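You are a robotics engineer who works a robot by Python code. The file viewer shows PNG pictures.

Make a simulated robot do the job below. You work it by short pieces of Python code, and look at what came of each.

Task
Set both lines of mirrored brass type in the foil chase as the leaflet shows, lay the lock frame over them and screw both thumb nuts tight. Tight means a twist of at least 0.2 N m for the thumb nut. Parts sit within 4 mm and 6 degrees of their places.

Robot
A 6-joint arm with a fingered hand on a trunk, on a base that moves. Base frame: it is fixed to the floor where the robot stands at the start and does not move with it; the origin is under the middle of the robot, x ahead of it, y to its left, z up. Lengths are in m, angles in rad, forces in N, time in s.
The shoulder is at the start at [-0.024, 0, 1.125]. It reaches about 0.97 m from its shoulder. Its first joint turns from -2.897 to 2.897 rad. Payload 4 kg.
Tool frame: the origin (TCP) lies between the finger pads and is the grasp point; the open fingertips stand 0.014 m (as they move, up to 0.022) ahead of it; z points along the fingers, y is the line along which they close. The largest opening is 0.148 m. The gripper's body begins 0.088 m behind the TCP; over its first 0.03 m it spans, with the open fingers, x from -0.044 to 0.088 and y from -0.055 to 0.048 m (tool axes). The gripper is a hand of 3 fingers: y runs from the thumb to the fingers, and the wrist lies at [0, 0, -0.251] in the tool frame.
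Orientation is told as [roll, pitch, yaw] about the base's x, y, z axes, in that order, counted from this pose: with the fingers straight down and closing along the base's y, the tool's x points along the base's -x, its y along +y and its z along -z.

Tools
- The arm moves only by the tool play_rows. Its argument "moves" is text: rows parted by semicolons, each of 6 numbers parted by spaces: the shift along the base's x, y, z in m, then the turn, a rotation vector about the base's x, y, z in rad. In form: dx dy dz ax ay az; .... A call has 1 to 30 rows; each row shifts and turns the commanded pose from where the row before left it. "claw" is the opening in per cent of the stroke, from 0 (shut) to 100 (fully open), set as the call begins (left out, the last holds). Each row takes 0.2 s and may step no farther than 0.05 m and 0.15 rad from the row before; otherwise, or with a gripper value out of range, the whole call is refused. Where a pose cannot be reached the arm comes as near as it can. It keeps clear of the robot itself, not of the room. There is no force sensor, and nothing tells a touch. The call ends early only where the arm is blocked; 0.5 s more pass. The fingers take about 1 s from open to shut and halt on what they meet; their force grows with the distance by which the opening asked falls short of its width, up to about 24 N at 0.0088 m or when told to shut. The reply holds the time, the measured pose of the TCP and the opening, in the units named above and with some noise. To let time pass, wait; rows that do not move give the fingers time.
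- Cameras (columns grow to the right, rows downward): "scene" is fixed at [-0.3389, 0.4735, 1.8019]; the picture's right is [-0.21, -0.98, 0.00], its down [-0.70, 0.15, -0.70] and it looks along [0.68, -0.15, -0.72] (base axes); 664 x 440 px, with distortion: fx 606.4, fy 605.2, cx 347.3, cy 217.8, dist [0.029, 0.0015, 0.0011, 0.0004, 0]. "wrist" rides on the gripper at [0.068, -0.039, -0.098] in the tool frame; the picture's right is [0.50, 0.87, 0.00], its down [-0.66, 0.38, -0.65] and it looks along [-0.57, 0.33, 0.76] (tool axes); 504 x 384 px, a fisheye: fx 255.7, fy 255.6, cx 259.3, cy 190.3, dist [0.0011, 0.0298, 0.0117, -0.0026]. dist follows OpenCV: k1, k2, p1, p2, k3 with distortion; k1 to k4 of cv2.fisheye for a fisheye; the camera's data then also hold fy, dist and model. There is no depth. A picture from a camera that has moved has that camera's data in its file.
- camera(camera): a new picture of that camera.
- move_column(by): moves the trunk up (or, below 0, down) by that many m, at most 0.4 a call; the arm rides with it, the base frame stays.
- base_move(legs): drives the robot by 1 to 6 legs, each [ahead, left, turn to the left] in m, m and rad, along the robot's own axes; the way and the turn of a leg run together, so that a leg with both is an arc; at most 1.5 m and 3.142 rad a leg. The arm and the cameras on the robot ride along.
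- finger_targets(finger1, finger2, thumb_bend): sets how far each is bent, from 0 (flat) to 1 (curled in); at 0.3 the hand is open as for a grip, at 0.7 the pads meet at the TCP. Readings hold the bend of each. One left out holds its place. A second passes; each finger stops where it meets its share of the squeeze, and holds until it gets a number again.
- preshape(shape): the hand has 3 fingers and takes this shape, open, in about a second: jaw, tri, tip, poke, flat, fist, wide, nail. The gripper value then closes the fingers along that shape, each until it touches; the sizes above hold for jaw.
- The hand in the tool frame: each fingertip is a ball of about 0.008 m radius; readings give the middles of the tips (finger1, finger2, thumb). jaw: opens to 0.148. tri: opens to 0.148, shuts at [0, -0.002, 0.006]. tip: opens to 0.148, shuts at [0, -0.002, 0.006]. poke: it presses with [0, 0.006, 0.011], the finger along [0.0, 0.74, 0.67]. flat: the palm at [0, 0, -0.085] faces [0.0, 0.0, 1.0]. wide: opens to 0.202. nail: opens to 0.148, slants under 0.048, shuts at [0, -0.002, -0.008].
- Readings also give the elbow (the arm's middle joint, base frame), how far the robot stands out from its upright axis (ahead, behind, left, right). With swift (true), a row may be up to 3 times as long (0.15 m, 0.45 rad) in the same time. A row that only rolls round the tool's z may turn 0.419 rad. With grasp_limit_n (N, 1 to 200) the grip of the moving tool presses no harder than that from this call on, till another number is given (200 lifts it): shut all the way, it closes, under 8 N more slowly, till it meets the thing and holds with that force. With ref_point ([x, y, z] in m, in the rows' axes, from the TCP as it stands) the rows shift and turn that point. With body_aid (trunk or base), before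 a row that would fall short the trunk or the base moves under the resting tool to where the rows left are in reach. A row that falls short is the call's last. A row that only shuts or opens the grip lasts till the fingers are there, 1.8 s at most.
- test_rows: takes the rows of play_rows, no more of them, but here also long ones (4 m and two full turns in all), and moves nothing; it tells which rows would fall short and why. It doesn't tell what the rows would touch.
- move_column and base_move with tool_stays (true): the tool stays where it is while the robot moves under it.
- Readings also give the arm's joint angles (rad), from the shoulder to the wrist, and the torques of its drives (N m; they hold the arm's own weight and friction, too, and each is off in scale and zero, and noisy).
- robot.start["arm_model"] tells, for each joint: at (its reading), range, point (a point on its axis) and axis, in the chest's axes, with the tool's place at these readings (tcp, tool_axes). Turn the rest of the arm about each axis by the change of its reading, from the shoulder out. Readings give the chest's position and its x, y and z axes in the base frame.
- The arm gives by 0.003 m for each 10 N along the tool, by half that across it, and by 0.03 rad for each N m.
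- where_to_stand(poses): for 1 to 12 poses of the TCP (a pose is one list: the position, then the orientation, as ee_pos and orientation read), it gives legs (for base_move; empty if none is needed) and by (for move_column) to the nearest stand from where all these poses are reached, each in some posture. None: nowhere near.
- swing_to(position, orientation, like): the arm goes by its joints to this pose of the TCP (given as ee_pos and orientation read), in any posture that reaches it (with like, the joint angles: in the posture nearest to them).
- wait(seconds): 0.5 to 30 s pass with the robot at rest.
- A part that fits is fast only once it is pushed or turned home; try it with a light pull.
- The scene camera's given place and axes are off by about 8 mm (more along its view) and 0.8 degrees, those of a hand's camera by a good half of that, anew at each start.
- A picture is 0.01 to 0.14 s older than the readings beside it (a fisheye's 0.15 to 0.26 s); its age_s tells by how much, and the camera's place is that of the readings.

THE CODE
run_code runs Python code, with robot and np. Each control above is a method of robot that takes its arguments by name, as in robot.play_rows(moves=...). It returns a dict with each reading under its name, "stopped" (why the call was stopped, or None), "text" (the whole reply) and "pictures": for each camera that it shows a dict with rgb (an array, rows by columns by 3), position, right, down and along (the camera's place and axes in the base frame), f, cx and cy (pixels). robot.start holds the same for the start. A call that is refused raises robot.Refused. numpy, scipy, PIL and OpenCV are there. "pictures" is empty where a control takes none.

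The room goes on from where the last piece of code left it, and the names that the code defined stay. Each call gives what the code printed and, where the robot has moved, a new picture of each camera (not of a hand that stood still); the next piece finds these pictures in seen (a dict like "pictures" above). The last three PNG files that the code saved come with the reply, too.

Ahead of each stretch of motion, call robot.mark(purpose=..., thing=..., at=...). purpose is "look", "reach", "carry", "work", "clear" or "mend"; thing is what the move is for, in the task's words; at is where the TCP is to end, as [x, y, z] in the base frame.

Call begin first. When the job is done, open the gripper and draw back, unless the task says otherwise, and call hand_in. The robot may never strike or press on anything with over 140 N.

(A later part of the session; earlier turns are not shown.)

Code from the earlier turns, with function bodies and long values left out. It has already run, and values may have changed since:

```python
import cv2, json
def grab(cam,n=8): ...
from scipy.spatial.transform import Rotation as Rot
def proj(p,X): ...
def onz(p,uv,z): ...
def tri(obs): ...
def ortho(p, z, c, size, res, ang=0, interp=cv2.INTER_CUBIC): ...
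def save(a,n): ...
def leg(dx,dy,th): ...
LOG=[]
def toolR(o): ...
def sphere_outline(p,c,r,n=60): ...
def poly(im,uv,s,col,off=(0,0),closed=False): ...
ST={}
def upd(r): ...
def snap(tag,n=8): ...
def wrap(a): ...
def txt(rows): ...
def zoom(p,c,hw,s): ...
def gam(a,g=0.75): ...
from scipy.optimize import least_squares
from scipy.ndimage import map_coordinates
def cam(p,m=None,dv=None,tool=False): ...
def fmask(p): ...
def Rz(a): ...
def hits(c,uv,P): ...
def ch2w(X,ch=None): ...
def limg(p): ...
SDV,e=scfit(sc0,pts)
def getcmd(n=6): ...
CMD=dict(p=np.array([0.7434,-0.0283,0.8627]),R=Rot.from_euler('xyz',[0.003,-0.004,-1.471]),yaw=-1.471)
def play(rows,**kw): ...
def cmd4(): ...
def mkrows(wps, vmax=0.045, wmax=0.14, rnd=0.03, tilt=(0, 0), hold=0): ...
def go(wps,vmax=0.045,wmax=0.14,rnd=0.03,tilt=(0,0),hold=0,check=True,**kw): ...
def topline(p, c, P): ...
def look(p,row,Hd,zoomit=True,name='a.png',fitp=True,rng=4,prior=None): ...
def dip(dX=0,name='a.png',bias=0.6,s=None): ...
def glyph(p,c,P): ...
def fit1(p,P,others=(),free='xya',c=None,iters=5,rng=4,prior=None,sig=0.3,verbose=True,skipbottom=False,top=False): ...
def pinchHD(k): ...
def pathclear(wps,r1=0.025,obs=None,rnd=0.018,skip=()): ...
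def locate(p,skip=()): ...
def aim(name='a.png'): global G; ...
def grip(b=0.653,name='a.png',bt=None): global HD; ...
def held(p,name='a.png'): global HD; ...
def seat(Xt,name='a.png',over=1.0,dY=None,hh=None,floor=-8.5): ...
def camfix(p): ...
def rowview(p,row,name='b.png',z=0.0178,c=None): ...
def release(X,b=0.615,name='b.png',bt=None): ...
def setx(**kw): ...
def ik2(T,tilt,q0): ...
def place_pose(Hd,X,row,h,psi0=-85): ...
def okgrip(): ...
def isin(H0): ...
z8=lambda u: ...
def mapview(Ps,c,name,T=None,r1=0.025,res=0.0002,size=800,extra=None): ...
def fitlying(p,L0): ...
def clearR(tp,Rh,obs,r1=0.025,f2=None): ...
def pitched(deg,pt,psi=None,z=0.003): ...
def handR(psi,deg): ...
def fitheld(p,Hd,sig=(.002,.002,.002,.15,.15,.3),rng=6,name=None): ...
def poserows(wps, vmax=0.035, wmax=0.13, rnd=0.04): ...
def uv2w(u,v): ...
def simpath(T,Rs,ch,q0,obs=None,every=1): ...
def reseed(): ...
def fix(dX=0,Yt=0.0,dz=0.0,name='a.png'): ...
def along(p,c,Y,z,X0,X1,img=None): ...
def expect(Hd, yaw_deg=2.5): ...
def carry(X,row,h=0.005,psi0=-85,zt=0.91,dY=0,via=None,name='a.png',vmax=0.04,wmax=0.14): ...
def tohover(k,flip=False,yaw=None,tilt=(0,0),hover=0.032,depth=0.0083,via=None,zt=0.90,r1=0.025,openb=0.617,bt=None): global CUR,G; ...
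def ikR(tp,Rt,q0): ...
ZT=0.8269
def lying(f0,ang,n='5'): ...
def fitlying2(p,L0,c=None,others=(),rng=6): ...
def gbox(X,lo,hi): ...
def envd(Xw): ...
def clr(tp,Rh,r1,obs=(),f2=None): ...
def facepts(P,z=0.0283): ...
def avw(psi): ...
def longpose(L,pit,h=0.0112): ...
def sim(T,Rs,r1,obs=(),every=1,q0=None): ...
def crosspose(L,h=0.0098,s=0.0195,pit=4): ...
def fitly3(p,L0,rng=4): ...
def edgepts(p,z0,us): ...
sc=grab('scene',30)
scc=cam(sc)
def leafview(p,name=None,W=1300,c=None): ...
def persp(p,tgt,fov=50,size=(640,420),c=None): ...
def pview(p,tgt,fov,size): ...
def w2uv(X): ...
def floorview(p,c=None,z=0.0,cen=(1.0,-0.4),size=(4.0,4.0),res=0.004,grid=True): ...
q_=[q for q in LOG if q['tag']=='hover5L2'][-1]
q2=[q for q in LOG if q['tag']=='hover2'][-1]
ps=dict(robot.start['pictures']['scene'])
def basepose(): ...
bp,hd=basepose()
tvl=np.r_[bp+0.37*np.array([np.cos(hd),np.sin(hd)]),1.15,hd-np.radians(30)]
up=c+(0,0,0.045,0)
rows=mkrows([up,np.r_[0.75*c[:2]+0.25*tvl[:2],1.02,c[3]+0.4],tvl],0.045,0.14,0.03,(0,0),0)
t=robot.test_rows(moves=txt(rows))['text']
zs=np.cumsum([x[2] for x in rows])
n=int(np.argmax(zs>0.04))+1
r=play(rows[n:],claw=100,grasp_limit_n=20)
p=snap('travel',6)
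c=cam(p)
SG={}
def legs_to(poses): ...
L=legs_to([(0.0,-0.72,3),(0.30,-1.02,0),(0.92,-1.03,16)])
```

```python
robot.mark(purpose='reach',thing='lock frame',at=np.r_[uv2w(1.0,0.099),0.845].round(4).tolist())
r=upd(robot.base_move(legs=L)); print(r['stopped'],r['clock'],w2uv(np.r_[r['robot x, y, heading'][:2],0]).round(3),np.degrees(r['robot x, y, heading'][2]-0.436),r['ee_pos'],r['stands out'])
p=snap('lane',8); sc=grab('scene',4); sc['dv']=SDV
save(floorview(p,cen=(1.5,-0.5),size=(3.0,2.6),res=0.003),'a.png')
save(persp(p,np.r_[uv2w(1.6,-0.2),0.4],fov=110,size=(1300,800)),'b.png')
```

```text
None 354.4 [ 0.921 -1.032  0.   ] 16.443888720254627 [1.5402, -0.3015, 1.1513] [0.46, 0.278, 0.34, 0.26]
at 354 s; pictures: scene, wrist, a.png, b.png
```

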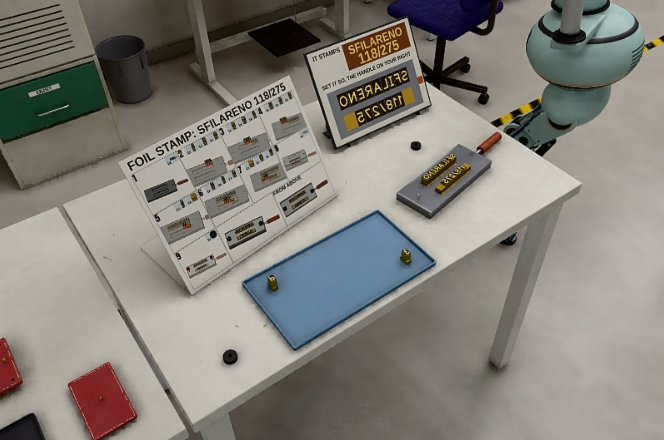

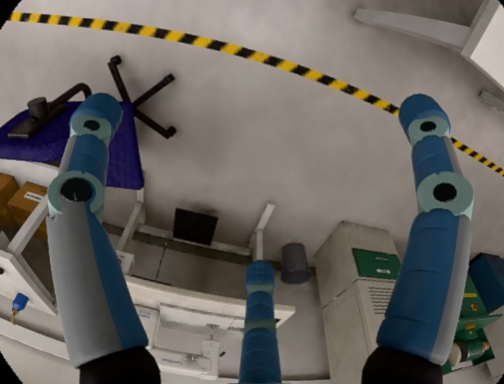

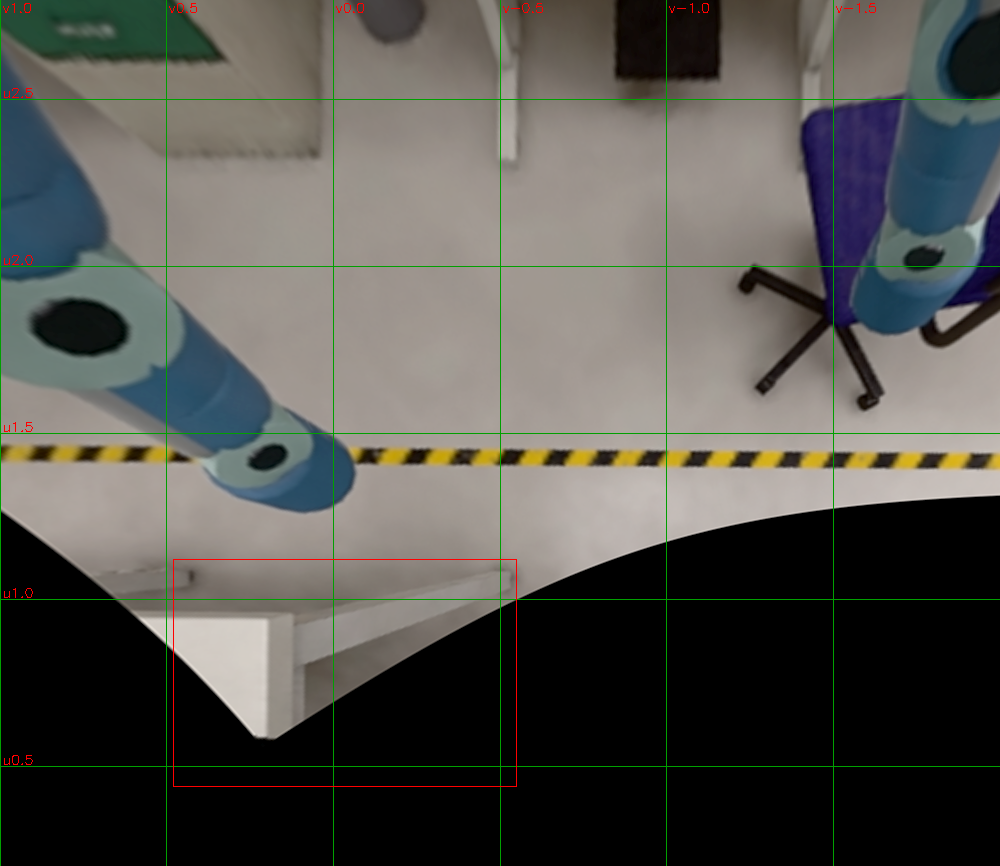

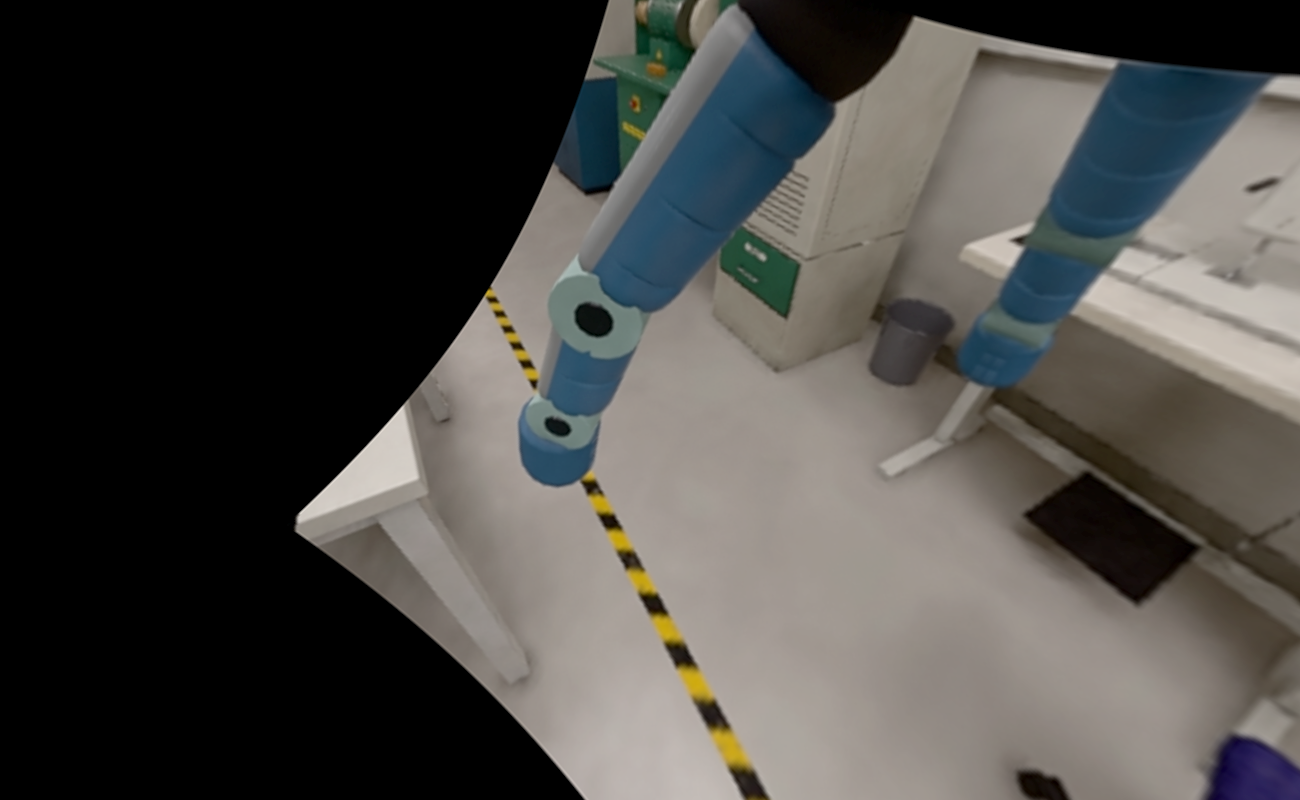

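```python
L=legs_to([(1.30,-0.975,30),(1.565,-0.60,85),(1.53,-0.17,138)]); print(L)
r=upd(robot.base_move(legs=L)); print(r['stopped'],r['clock'],w2uv(np.r_[r['robot x, y, heading'][:2],0]).round(3),np.degrees(r['robot x, y, heading'][2]-0.436),r['ee_pos'],r['orientation'])
p=snap('behind',10)
save(gam(ortho(cam(p),0.843,uv2w(1.0,0.1),(0.5,0.34),0.0004,ang=0.436)),'a.png')
save(persp(p,np.r_[uv2w(0.98,0.1),0.88],fov=75,size=(1300,800)),'b.png')
```

```text
[[0.3713, -0.0977, 0.2366], [0.4768, -0.0229, 0.9599], [0.428, -0.1296, 0.925]]
None 362.0 [ 1.523 -0.169  0.   ] 137.56716661091068 [1.0992, 0.5985, 1.1509] [0.0, -0.002, 2.318]
at 362 s; pictures: scene, wrist, a.png, b.png
```

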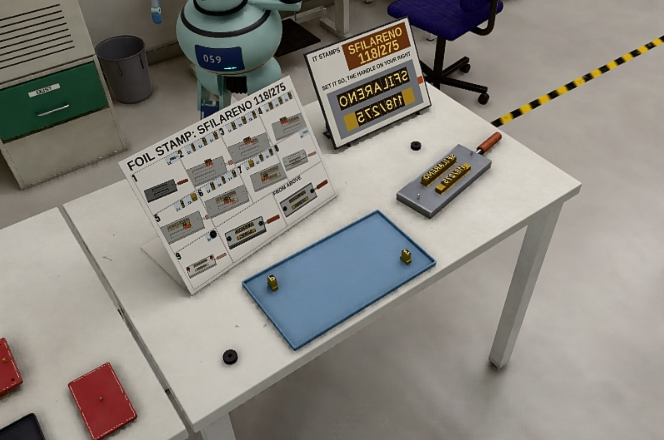

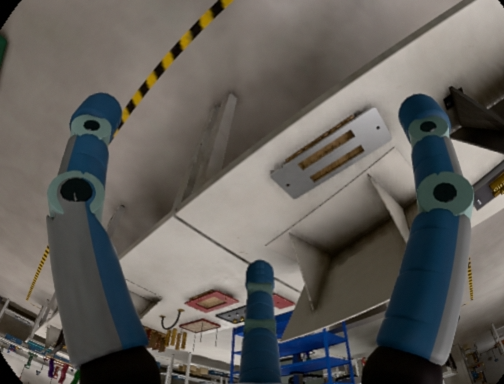

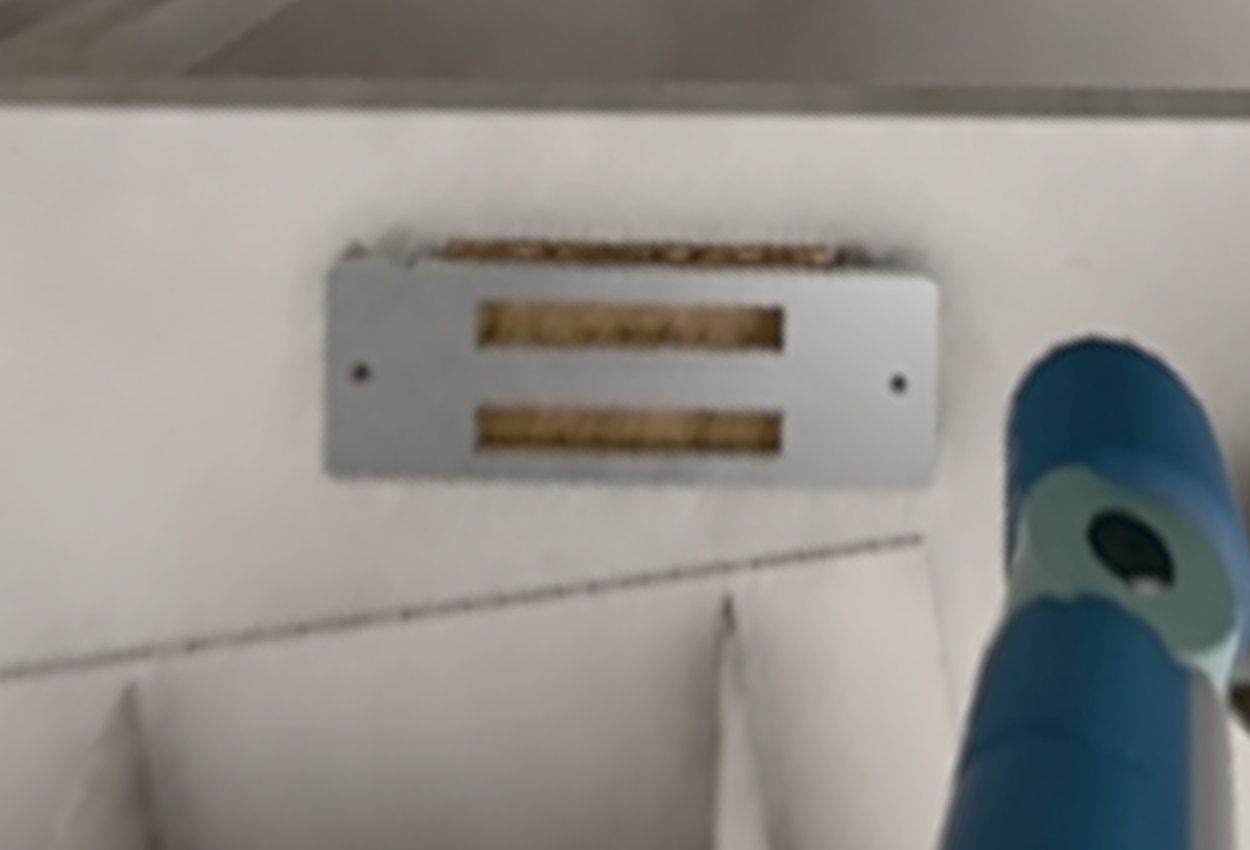

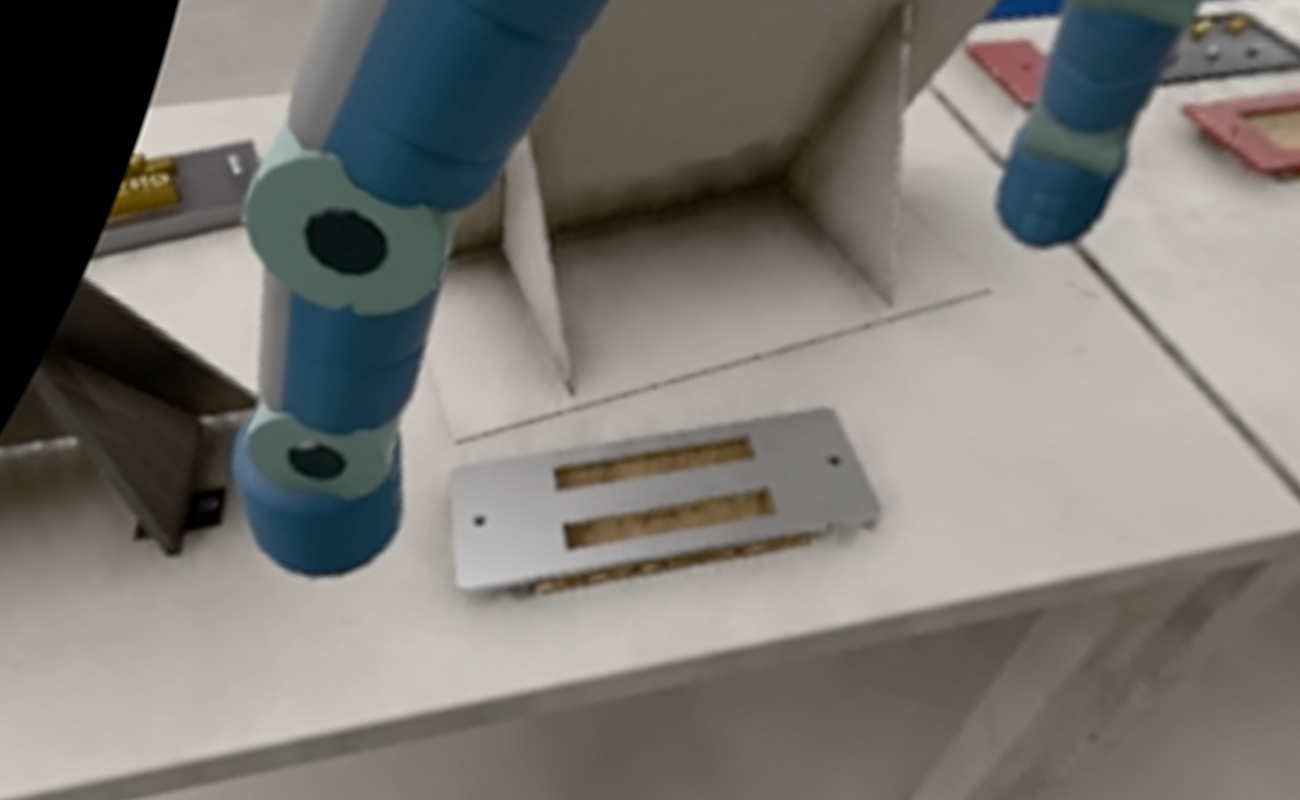

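```python
FD=dict(LL=.244,WW=.084,L=.1215,W=.018,pitch=.0418,t=.004,HS=.2152,hr=.0035)
def fpts(d,cl,kinds='owh'):
    # coefficient rows: x = a*LL+b*L+c*HS+d*hr ; y = e*WW+f*W+g*pitch+h*hr ; z = i*t ; outward normal
    C=[];N=[];K=[]
    def add(k,c,n):
        C.append(c);N.append(n);K.append(k)
    if 'o' in kinds:
        for s in(-1,1):
            for a in np.linspace(-.46,.46,60): add(0,[a,0,0,0,s/2,0,0,0],(0,s,0))
            for a in np.linspace(-.4,.4,20): add(0,[s/2,0,0,0,a,0,0,0],(s,0,0))
    if 'w' in kinds:
        for row in(-1,1):
            for s in(-1,1):
                for a in np.linspace(-.47,.47,40): add(1,[0,a,0,0,0,s/2,row/2,0],(0,-s,0))
                for a in np.linspace(-.3,.3,6): add(1,[0,s/2,0,0,0,a,row/2,0],(-s,0,0))
    C=np.array(C,float);N=np.array(N,float);K=np.array(K); X=floc(np.c_[C,np.zeros(len(C))],d)
    wall=((cl-X)*N).sum(1)>0
    return np.c_[C,-1.0*wall],N,K
def floc(C,d): return np.c_[C[:,:4]@[d['LL'],d['L'],d['HS'],d['hr']],C[:,4:8]@[d['WW'],d['W'],d['pitch'],d['hr']],C[:,8]*d['t']]
def colstep(p,uv,N,rng,minc):
    im=p.setdefault('f32',p['rgb'].astype(np.float32)); t=np.arange(-rng-3,rng+3.01,0.25); T_=np.c_[-N[:,1],N[:,0]]
    s=np.mean([np.stack([map_coordinates(im[...,k],[uv[:,1,None]+t*N[:,1,None]+d*T_[:,1,None],uv[:,0,None]+t*N[:,0,None]+d*T_[:,0,None]],order=1,mode='nearest') for k in range(3)],-1) for d in(-1,0,1)],0)
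    g=np.linalg.norm(s[:,8:]-s[:,:-8],axis=2)*(abs(t[4:-4])<=rng)*(1-0.25*(t[4:-4]/rng)**2); j=g.argmax(1)+4; out=np.full(len(uv),np.nan)
    for n,i in enumerate(j):
        if i<6 or i>len(t)-7: continue
        d=s[n,i+6]-s[n,i-6]; L=np.linalg.norm(d)
        if L<minc: continue
        seg=(s[n,i-6:i+7]-s[n,i-6])@d/L/L; q=np.where((seg[:-1]<.5)&(seg[1:]>=.5))[0]
        if len(q): q=q[0]; out[n]=t[i-6+q]+0.25*(.5-seg[q])/(seg[q+1]-seg[q])
    return out
def holec(p,c,X,rad=5):
    u=proj(c,X[None])[0]; L=limg(p); x0,y0=int(round(u[0])),int(round(u[1]))
    if not(rad<x0<L.shape[1]-rad-1 and rad<y0<L.shape[0]-rad-1) or fmask(p)[y0,x0]: return None
    w=L[y0-rad:y0+rad+1,x0-rad:x0+rad+1]; d=np.clip(np.median(w)-w-0.25*(np.median(w)-w.min()),0,None)
    if d.max()<10: return None
    gy,gx=np.mgrid[-rad:rad+1,-rad:rad+1]; return np.array([x0+(d*gx).sum()/d.sum(),y0+(d*gy).sum()/d.sum()])
def fitfr(p,F,free=('x','y','a'),c=None,kinds='ow',rng=4,holes=True,occ=(),minc=18,prior={},verbose=True,hrad=5):
    c=c or cam(p); pr=dict(x=.01,y=.01,z=.005,a=.05,rx=.03,ry=.03,LL=.003,WW=.004,L=.002,W=.002,pitch=.001,t=.002,HS=.002); pr.update(prior); sg=np.array([pr[k] for k in free])
    def mk(v):
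        d=dict(zip(free,v*sg)); Q=dict(F); Q['o']=F['o']+F['R']@(d.get('x',0),d.get('y',0),d.get('z',0)); Q['R']=F['R']@Rot.from_rotvec([d.get('rx',0),d.get('ry',0),d.get('a',0)]).as_matrix()
        for k in FD: Q[k]=F[k]+d.get(k,0)
        return Q
    v=np.zeros(len(free)); Hh,Ww=p['rgb'].shape[:2]
    for it in range(5):
        Q=mk(v); C,N3,K=fpts(Q,(c['position']-Q['o'])@Q['R'],kinds); W_=lambda X,Q:X@Q['R'].T+Q['o']; X=floc(C,Q); uv=proj(c,W_(X,Q))
        tg=proj(c,W_(X+np.cross([0,0,1],N3)*1e-4,Q))-uv; tg/=np.linalg.norm(tg,axis=1)[:,None]; N=np.c_[tg[:,1],-tg[:,0]]
        k=(uv[:,0]>7)&(uv[:,0]<Ww-8)&(uv[:,1]>7)&(uv[:,1]<Hh-8); k[k]&=fmask(p)[np.round(uv[k,1]).astype(int),np.round(uv[k,0]).astype(int)]==0
        for O in occ: k&=~(hits(c,uv+2*N,O)|hits(c,uv-2*N,O))
        C,uv,N,K=C[k],uv[k],N[k],K[k]; o=colstep(p,uv,N,rng if it<3 else 2,minc); k=~np.isnan(o); C,uv,N,K=C[k],(uv+np.nan_to_num(o)[:,None]*N)[k],N[k],K[k]
        HC=[(s,holec(p,c,W_(np.array([s*Q['HS']/2,0,-Q['t']/2]),Q),hrad)) for s in(-1,1)] if holes else []; HC=[h for h in HC if h[1] is not None]
        def f(v):
            Q=mk(v); e=((proj(c,W_(floc(C,Q),Q))-uv)*N).sum(1)/np.array([.5,.35])[K]
            eh=[(proj(c,W_(np.array([[s*Q['HS']/2,0,-Q['t']/2]]),Q))[0]-u)/0.25 for s,u in HC]
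            return np.r_[np.sign(e)*np.sqrt(2*np.log1p(e*e/2))*0.5,np.ravel(eh),v]
        s_=least_squares(f,v,x_scale=.05); v=s_.x
    Q=mk(v); sd=np.sqrt(np.diag(np.linalg.inv(s_.jac.T@s_.jac)))*sg; p['frpts']=uv
    if verbose: print('frame n',np.bincount(K,minlength=2),len(HC),'rms %.2f'%(np.std(s_.fun[:len(C)])*.8),' '.join('%s %.2f(%.2f)'%((k,np.degrees(a),np.degrees(b)) if k in('a','rx','ry') else (k,(Q[k] if k in FD else a)*1e3,b*1e3)) for k,a,b in zip(free,v*sg,sd)))
    return Q
def drawfr(p,F,c=None,box=None,s=4,im=None,pts=True,col=(255,0,0)):
    c=c or cam(p); box=box or (0,0,504,384)
    if im is None: im=gam(cv2.resize(p['rgb'][box[1]:box[3],box[0]:box[2]],None,fx=s,fy=s,interpolation=cv2.INTER_CUBIC))
    sq=np.array([(-1,-1),(1,-1),(1,1),(-1,1),(-1,-1)]); th=np.linspace(0,2*np.pi,25)
    for cs_ in [sq*(F['LL']/2,F['WW']/2)]+[sq*(F['L']/2,F['W']/2)+(0,r*F['pitch']/2) for r in(-1,1)]+[np.c_[np.cos(th),np.sin(th)]*F['hr']+(r*F['HS']/2,0) for r in(-1,1)]:
        P_=np.vstack([a+np.outer(np.linspace(0,1,30 if len(cs_)<9 else 2),b-a) for a,b in zip(cs_[:-1],cs_[1:])]); poly(im,proj(c,np.c_[P_,np.zeros(len(P_))]@F['R'].T+F['o']),s,col,box[:2])
    if pts and 'frpts' in p:
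        for u in p['frpts']: cv2.circle(im,tuple(np.round((u-box[:2]+.5)*s-.5).astype(int)),1,(0,255,0),-1)
    return im
FR=dict(FD,o=np.r_[uv2w(1.019,0.098),0.843],R=Rz(0.436-np.pi/2-0.02))
FR=fitfr(p,FR); FR=fitfr(p,FR,free=('x','y','a','LL','WW','L','W','pitch','HS','t'),rng=2.5)
print(w2uv(FR['o']),np.degrees(np.arctan2(FR['R'][1,1],FR['R'][0,1])))
save(drawfr(p,FR,box=(255,90,410,210),s=8),'a.png')
```

```text
frame n [156 184] 2 rms 0.39 x -0.26(0.23) y -0.93(0.15) a -0.10(0.14)
frame n [157 184] 2 rms 0.19 x -0.02(0.22) y 0.57(0.46) a 0.07(0.13) LL 245.05(0.69) WW 87.11(0.89) L 122.85(0.66) W 18.64(0.94) pitch 41.79(0.27) HS 215.27(0.75) t 0.75(1.24)
[1.01865407 0.09828564 0.843     ] 23.79896012861146
at 362 s; pictures: a.png
```

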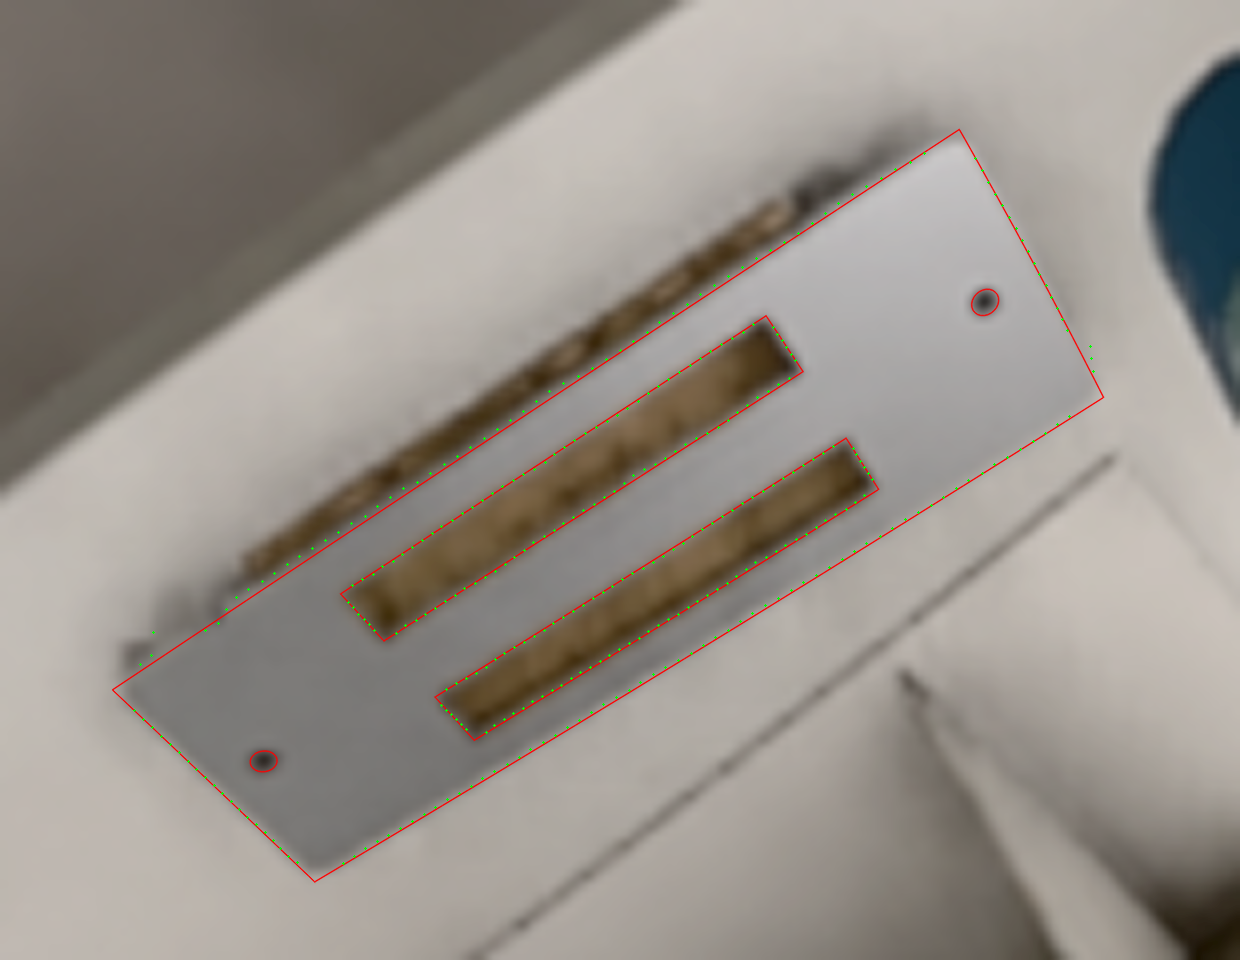

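```python
reseed(); SH=np.array(ST['chest position'][:2])+0.03*np.array(ST['chest axes'][0][:2])
FR.update(WW=0.085,t=0.004)
def frgrasp(F,dz=0.0):
    ey=-F['R'][:,1]; psi=np.arctan2(ey[1],ey[0])-np.pi/2; psi=CMD['yaw']+wrap(psi-CMD['yaw'])
    return np.r_[F['o']+ey*0.0177+(0,0,0.001+dz),psi]
G=frgrasp(FR); print(G,np.degrees(G[3]),np.degrees(CMD['yaw']),w2uv(G[:3]))
H_=G+(0,0,0.045,0); mid=np.r_[G[:2]+uv2w(0.02,0),0.97,G[3]]
robot.mark(purpose='reach',thing='lock frame',at=G[:3].round(4).tolist())
r=go([mid,H_],rnd=0.05,hold=2)
p=snap('hoverFR',10); F1=fitfr(p,dict(FR,t=0.0005),free=('x','y','z','a'),rng=7,hrad=9)
save(drawfr(p,F1,s=2.5),'a.png')
```

```text
[0.86565451 0.51214338 0.844      1.98616654] 113.79896012861145 132.8116169113248 [1.00095784 0.09865076 0.844     ]
t 364.6 pos [0.8669, 0.5108, 0.8877] ori [-0.006, -0.005, 1.989] read-cmd [ 1.2 -1.3 -1.3] q [-15.  45.  77.  -3.  51. -24.]
frame n [113 184] 1 rms 0.23 x 1.09(0.11) y 0.06(0.05) z -0.50(0.14) a 0.23(0.05)
at 365 s; pictures: scene, wrist, a.png
```

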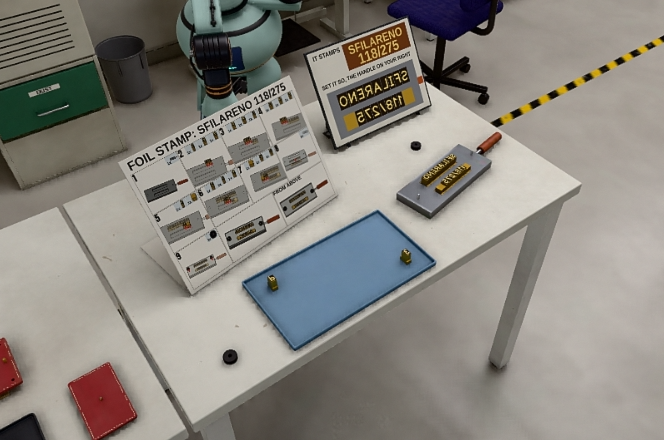

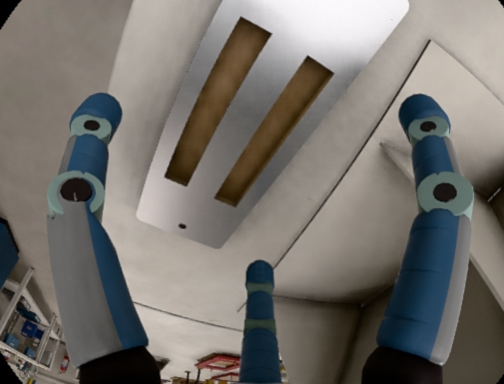

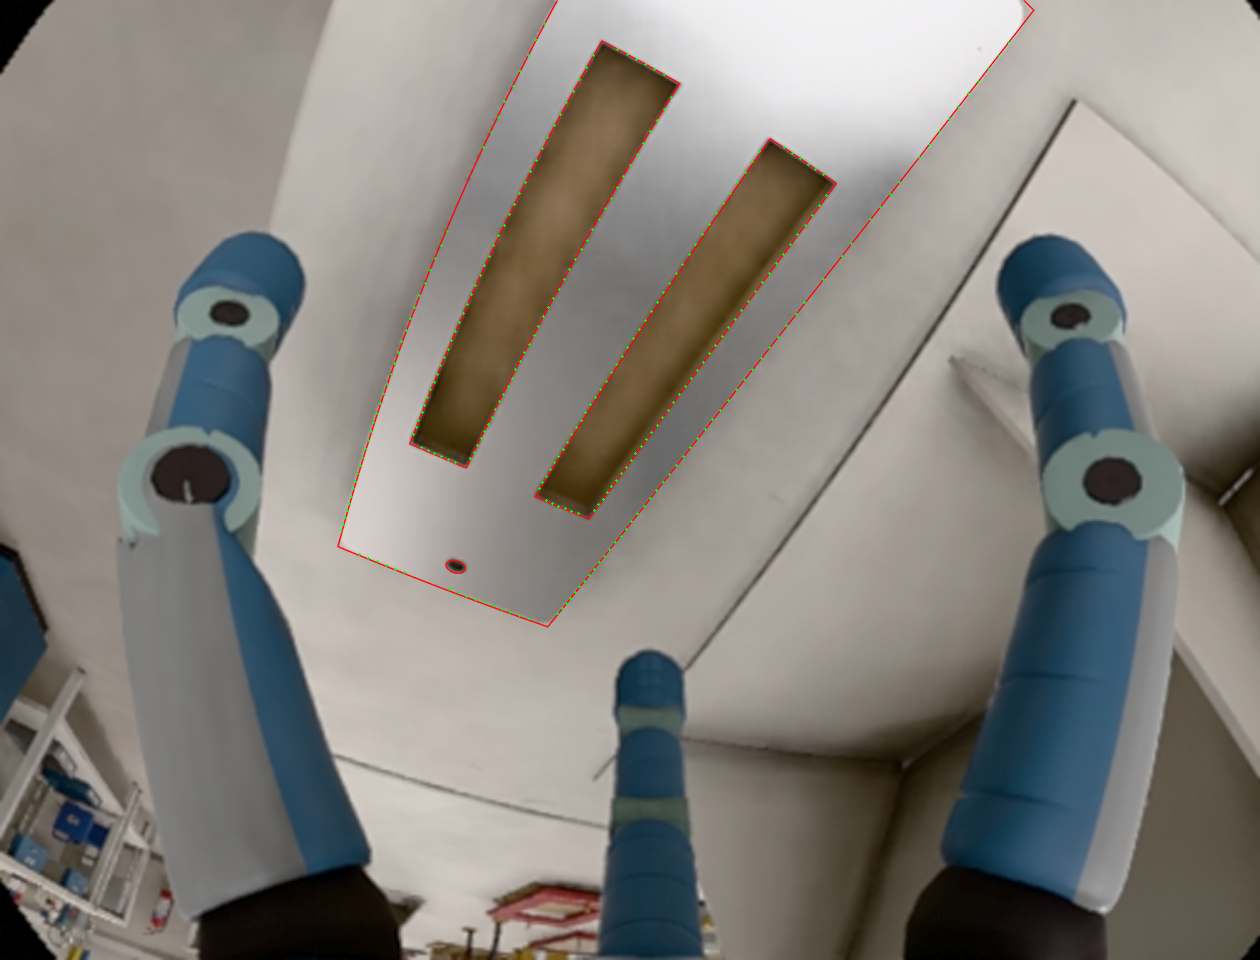

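```python
F1=fitfr(p,dict(F1,pitch=0.0419),free=('x','y','z','a','LL','WW','L','W','rx','ry'),rng=3,hrad=9,prior=dict(rx=.005,ry=.005))
FR=dict(F1); Rn=toolR(ST['orientation']); ey=-FR['R'][:,1]; dy=wrap(np.arctan2(ey[1],ey[0])-np.arctan2(*Rn[1::-1,1]))
r_=(FR['WW']+0.021)/1.5; tgt=FR['o']+ey*r_/4+(0,0,0.0015); d=tgt-p['tp']; print(r_,(d*1000).round(1),np.degrees(dy))
G=np.r_[CMD['p']+d,CMD['yaw']+dy]
r=go([G],vmax=0.018,hold=2)
p=snap('atFR',10); F1=fitfr(p,FR,free=('x','y','z','a'),rng=6,hrad=9)
Rn=toolR(p['to']); print('plate in tool',((F1['o']-p['tp'])@Rn*1000).round(1))
save(drawfr(p,F1,s=2.5),'a.png')
```

```text
frame n [114 184] 1 rms 0.12 x -0.57(0.18) y -0.14(0.05) z -0.99(0.24) a -0.02(0.05) LL 244.68(0.98) WW 85.62(0.21) L 123.75(0.34) W 19.22(0.08) rx -0.02(0.21) ry 0.08(0.13)
0.07108253010431995 [ -1.2   0.7 -44.7] 0.05713228363922468
t 365.9 pos [0.8663, 0.5118, 0.8442] ori [-0.006, -0.005, 1.989] read-cmd [ 1.8 -1.1 -0.1] q [-15.  49.  77.  -3.  47. -24.]
frame n [109 184] 1 rms 0.18 x 0.82(0.08) y -0.22(0.03) z 1.20(0.08) a 0.02(0.04)
plate in tool [  0.8 -16.9   1.6]
at 366 s; pictures: scene, wrist, a.png
```

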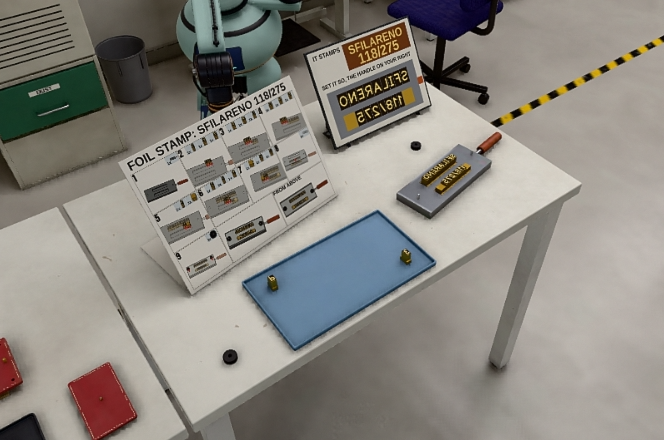

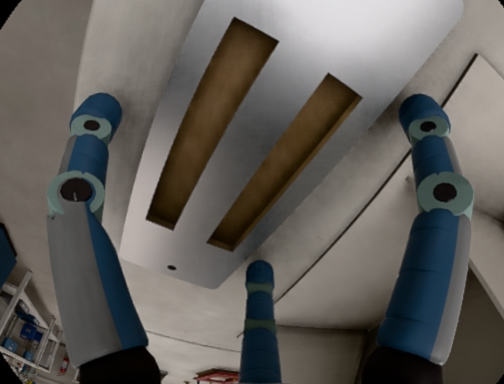

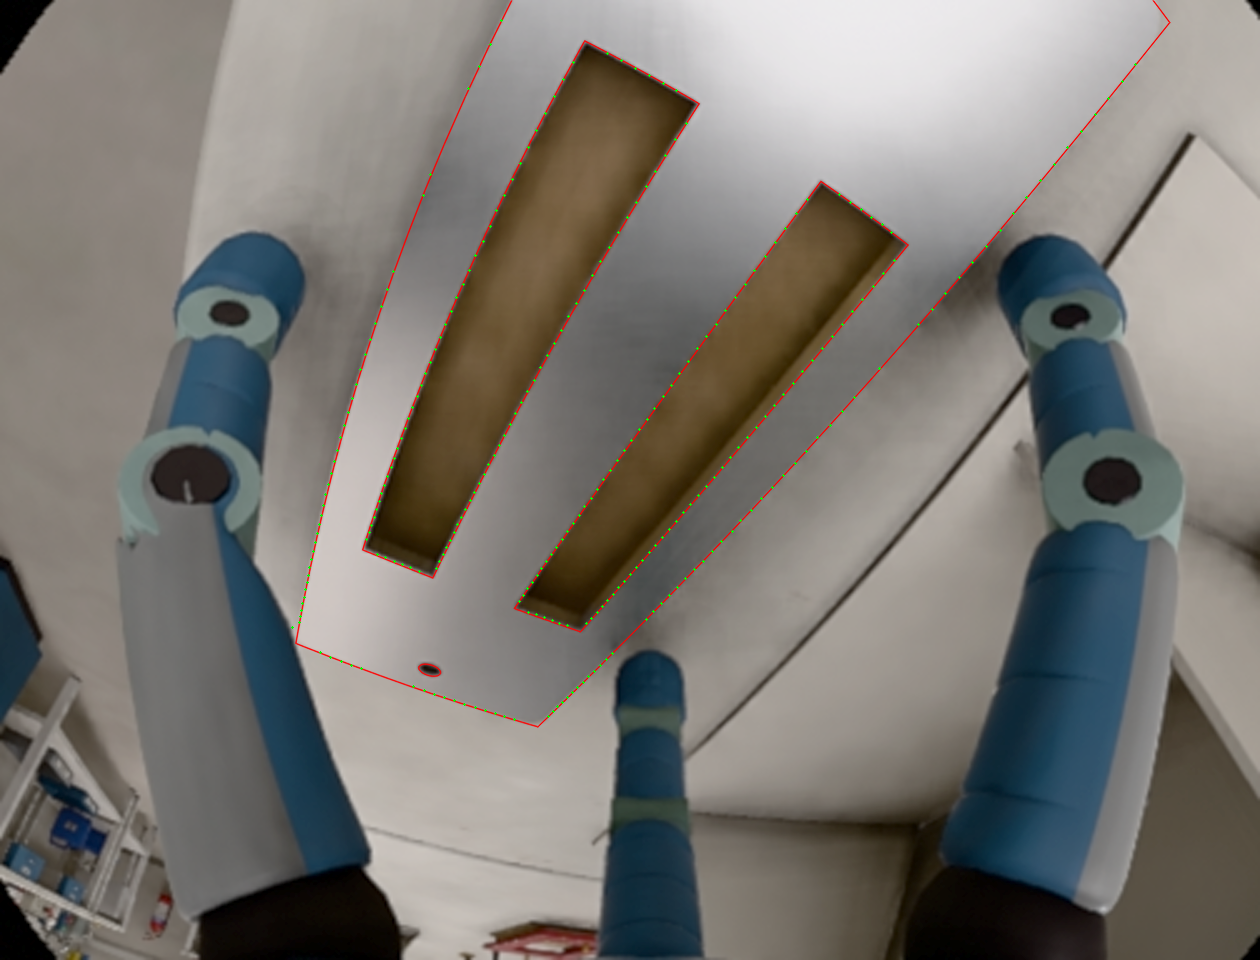

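```python
r=play([np.zeros(6)],claw=78,grasp_limit_n=20); print(r['clock'],r['fingertips'],r['bend'],r['width'],r['joint torques'])
p=snap('gripFR',10); F1=fitfr(p,F1,free=('x','y','z','a','rx','ry'),rng=8,hrad=9)
Rn=toolR(p['to']); print('plate in tool',((F1['o']-p['tp'])@Rn*1000).round(1))
save(drawfr(p,F1,s=2.5),'a.png')
```

```text
367.4 [[0.0426, 0.0301, 0.0073], [-0.0405, 0.0312, 0.0056], [0.0006, -0.0674, 0.0052]] [0.46, 0.47, 0.41] 0.0954 [-1.91, -21.17, -0.09, -5.13, -0.06, -0.04, 0.02]
frame n [ 69 184] 1 rms 0.17 x -1.11(0.08) y 1.67(0.03) z 0.54(0.11) a -0.25(0.04) rx -0.21(0.22) ry -0.06(0.08)
plate in tool [  0.5 -19.3   2.7]
at 367 s; pictures: scene, wrist, a.png
```

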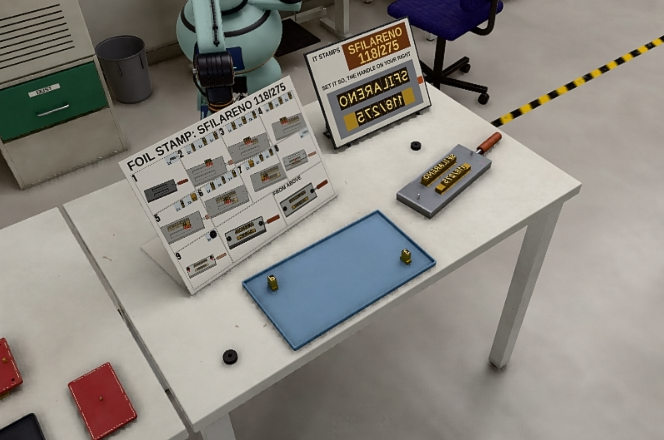

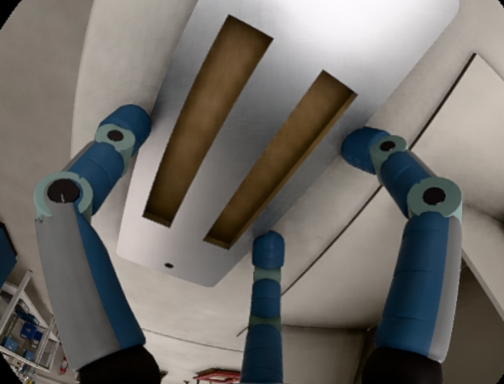

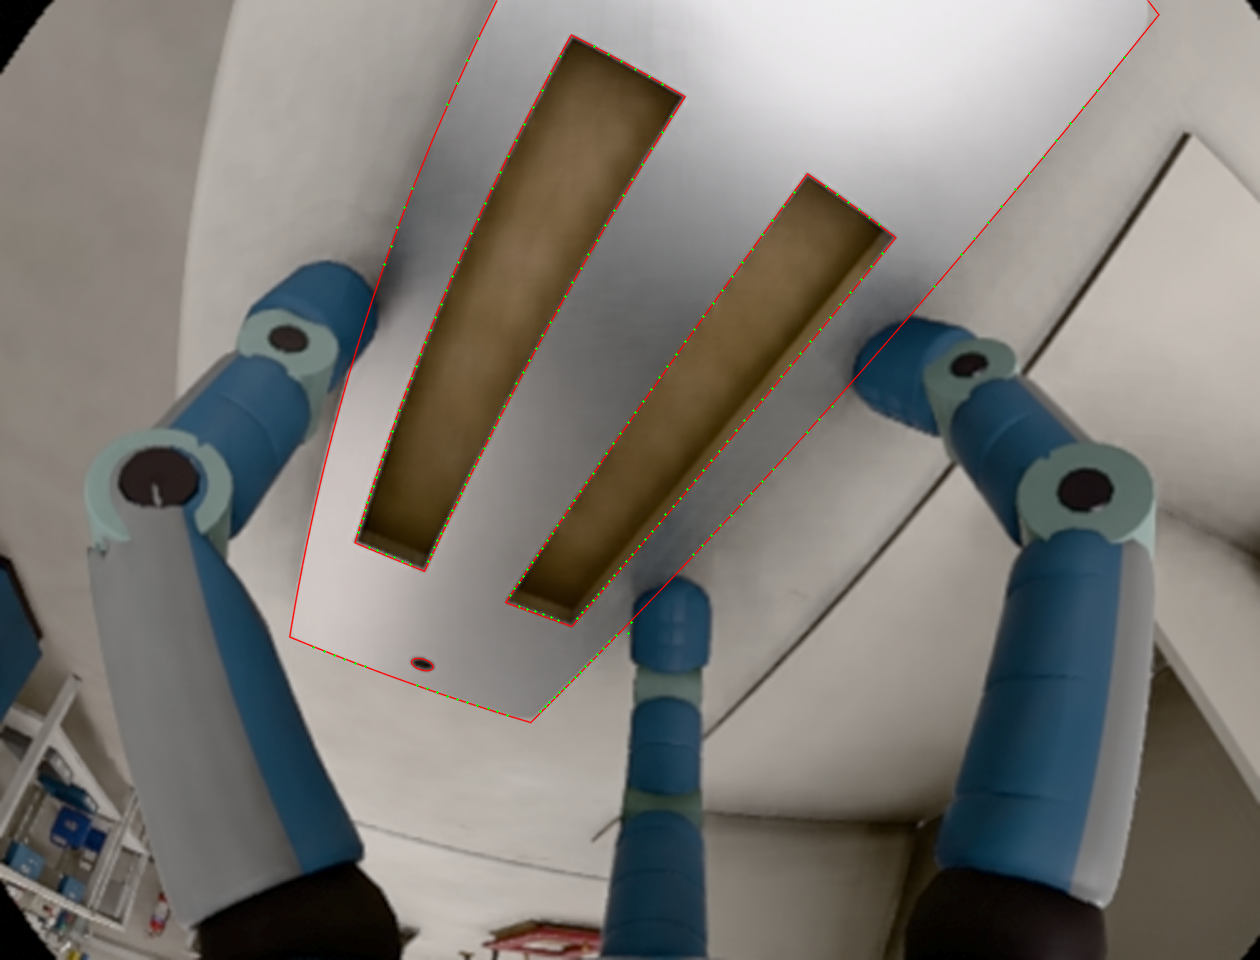

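```python
ct=cam(p,tool=True); box=(100,80,420,290); im=drawfr(p,F1,box=box,s=4,pts=False)
c_,tips=getcmd(6); print(tips.round(4))
for t in p['tips']: poly(im,np.vstack([sphere_outline(ct,t,0.008,30)]*2)[:31],4,(255,255,0),box[:2])
save(im,'a.png')
Fo=((F1['o']-p['tp'])@Rn); Rf=Rn.T@F1['R']
for t in p['tips']: print(((t-Fo)@Rf*1000).round(1))
print(r['text'])
```

```text
[[ 0.042   0.03    0.0067]
 [-0.0409  0.0301  0.0061]
 [-0.     -0.067   0.0062]]
[ 42.1 -49.3  -5.4]
[-41.  -50.5  -3.3]
[-0.  48.1 -2. ]
clock: 367.4
ee_pos: [0.8653, 0.5123, 0.8458]
orientation: [-0.007, -0.005, 1.987]
width: 0.0954
shape: jaw
bend: [0.46, 0.47, 0.41]
fingertips: [[0.0426, 0.0301, 0.0073], [-0.0405, 0.0312, 0.0056], [0.0006, -0.0674, 0.0052]]
joint angles: [-0.262, 0.852, 0.0, 1.337, -0.058, 0.831, -0.422]
joint torques: [-1.91, -21.17, -0.09, -5.13, -0.06, -0.04, 0.02]
elbow: [1.1463, 0.5033, 1.3007]
joints allow a turn about the tool's z of: [3.316, -2.443]
trunk travel left (down, up): [-0.275, 0.042]
robot x, y, heading: [1.4519, 0.4902, 2.837]
stands out: [0.644, 0.278, 0.34, 0.26]
chest position: [1.5043, 0.475, 1.129]
chest axes: [[-0.9458, 0.2966, -0.1321], [-0.2993, -0.9542, 0.0], [-0.126, 0.0395, 0.9912]]
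at 367 s; pictures: scene, wrist, a.png
```

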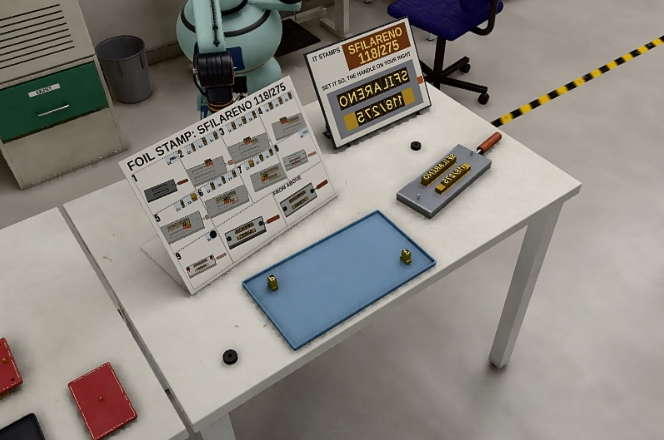

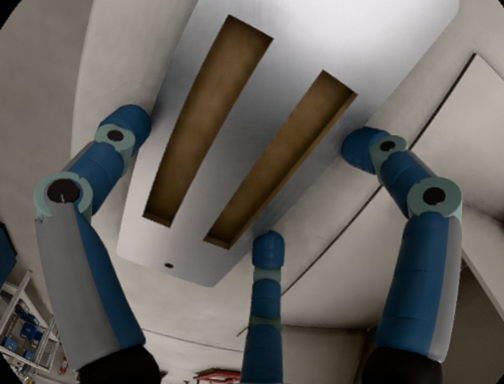

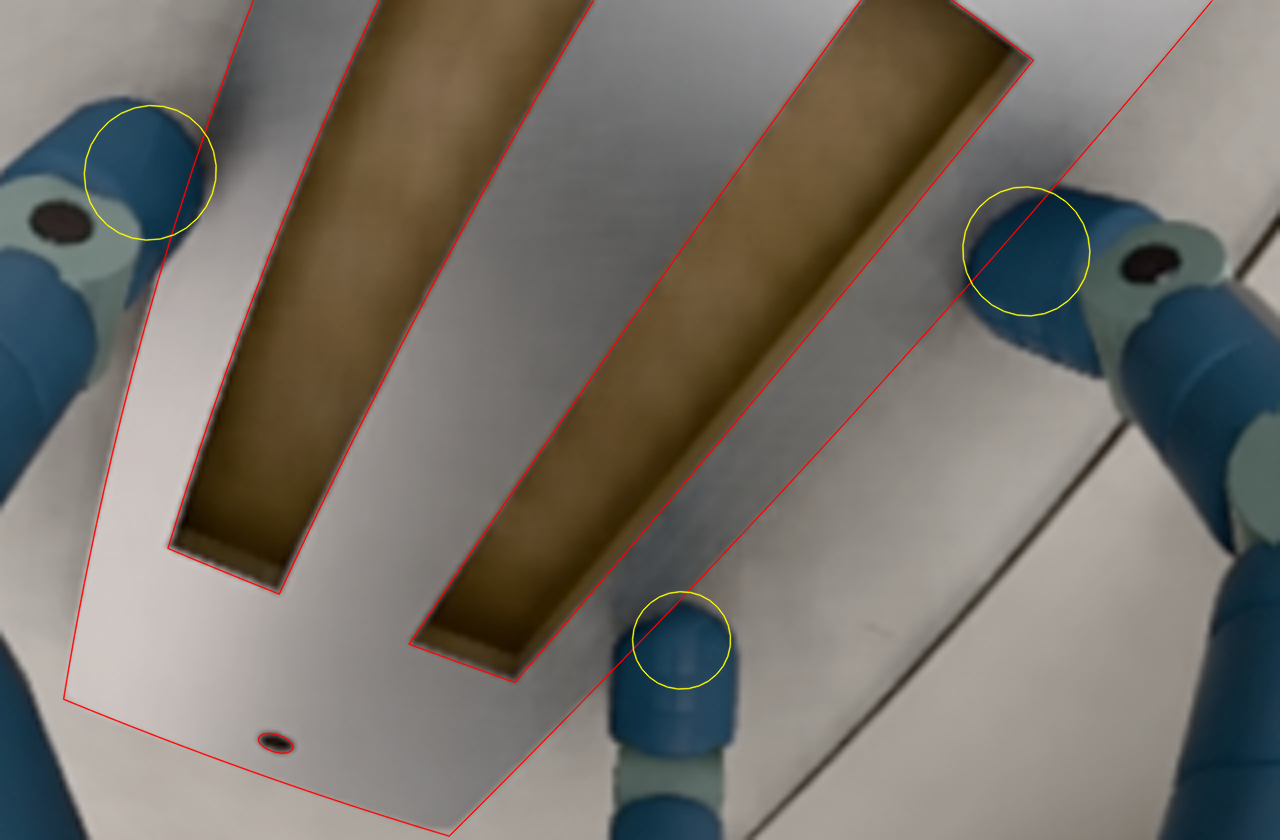

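```python
HF=dict(F1,o=Fo,R=Rf)
robot.mark(purpose='carry',thing='lock frame',at=ch2w((0,0.019,0.006)).round(4).tolist())
r=go([cmd4()+(0,0,0.02,0)],vmax=0.008,hold=1); print(r['fingertips'],r['bend'],r['width'],r['joint torques'])
p=snap('liftFR',10); ct=cam(p,tool=True); H2_=fitfr(p,HF,c=ct,free=('x','y','z','a','rx','ry'),rng=6,hrad=9); print((H2_['o']*1000).round(1),np.degrees(Rot.from_matrix(H2_['R']@HF['R'].T).as_rotvec()).round(2))
save(drawfr(p,H2_,c=ct,s=2.5),'a.png')
```

```text
t 368.6 pos [0.8643, 0.513, 0.8634] ori [-0.005, -0.004, 1.988] read-cmd [-0.2  0.1 -0.9] q [-15.  47.  76.  -3.  49. -25.]
[[0.0568, 0.0332, 0.0063], [-0.0565, 0.0332, 0.0059], [-0.0002, -0.0662, 0.0067]] [0.39, 0.39, 0.4] 0.1145 [-1.41, -22.6, -0.1, -5.59, -0.01, 0.01, -0.05]
frame n [32 80] 1 rms 0.70 x 18.44(0.66) y -0.46(0.09) z 3.15(0.30) a -1.77(0.10) rx 0.57(0.54) ry -4.47(0.21)
[ 19.  -18.9  -0.6] [0.57 4.49 1.71]
at 369 s; pictures: scene, wrist, a.png
```

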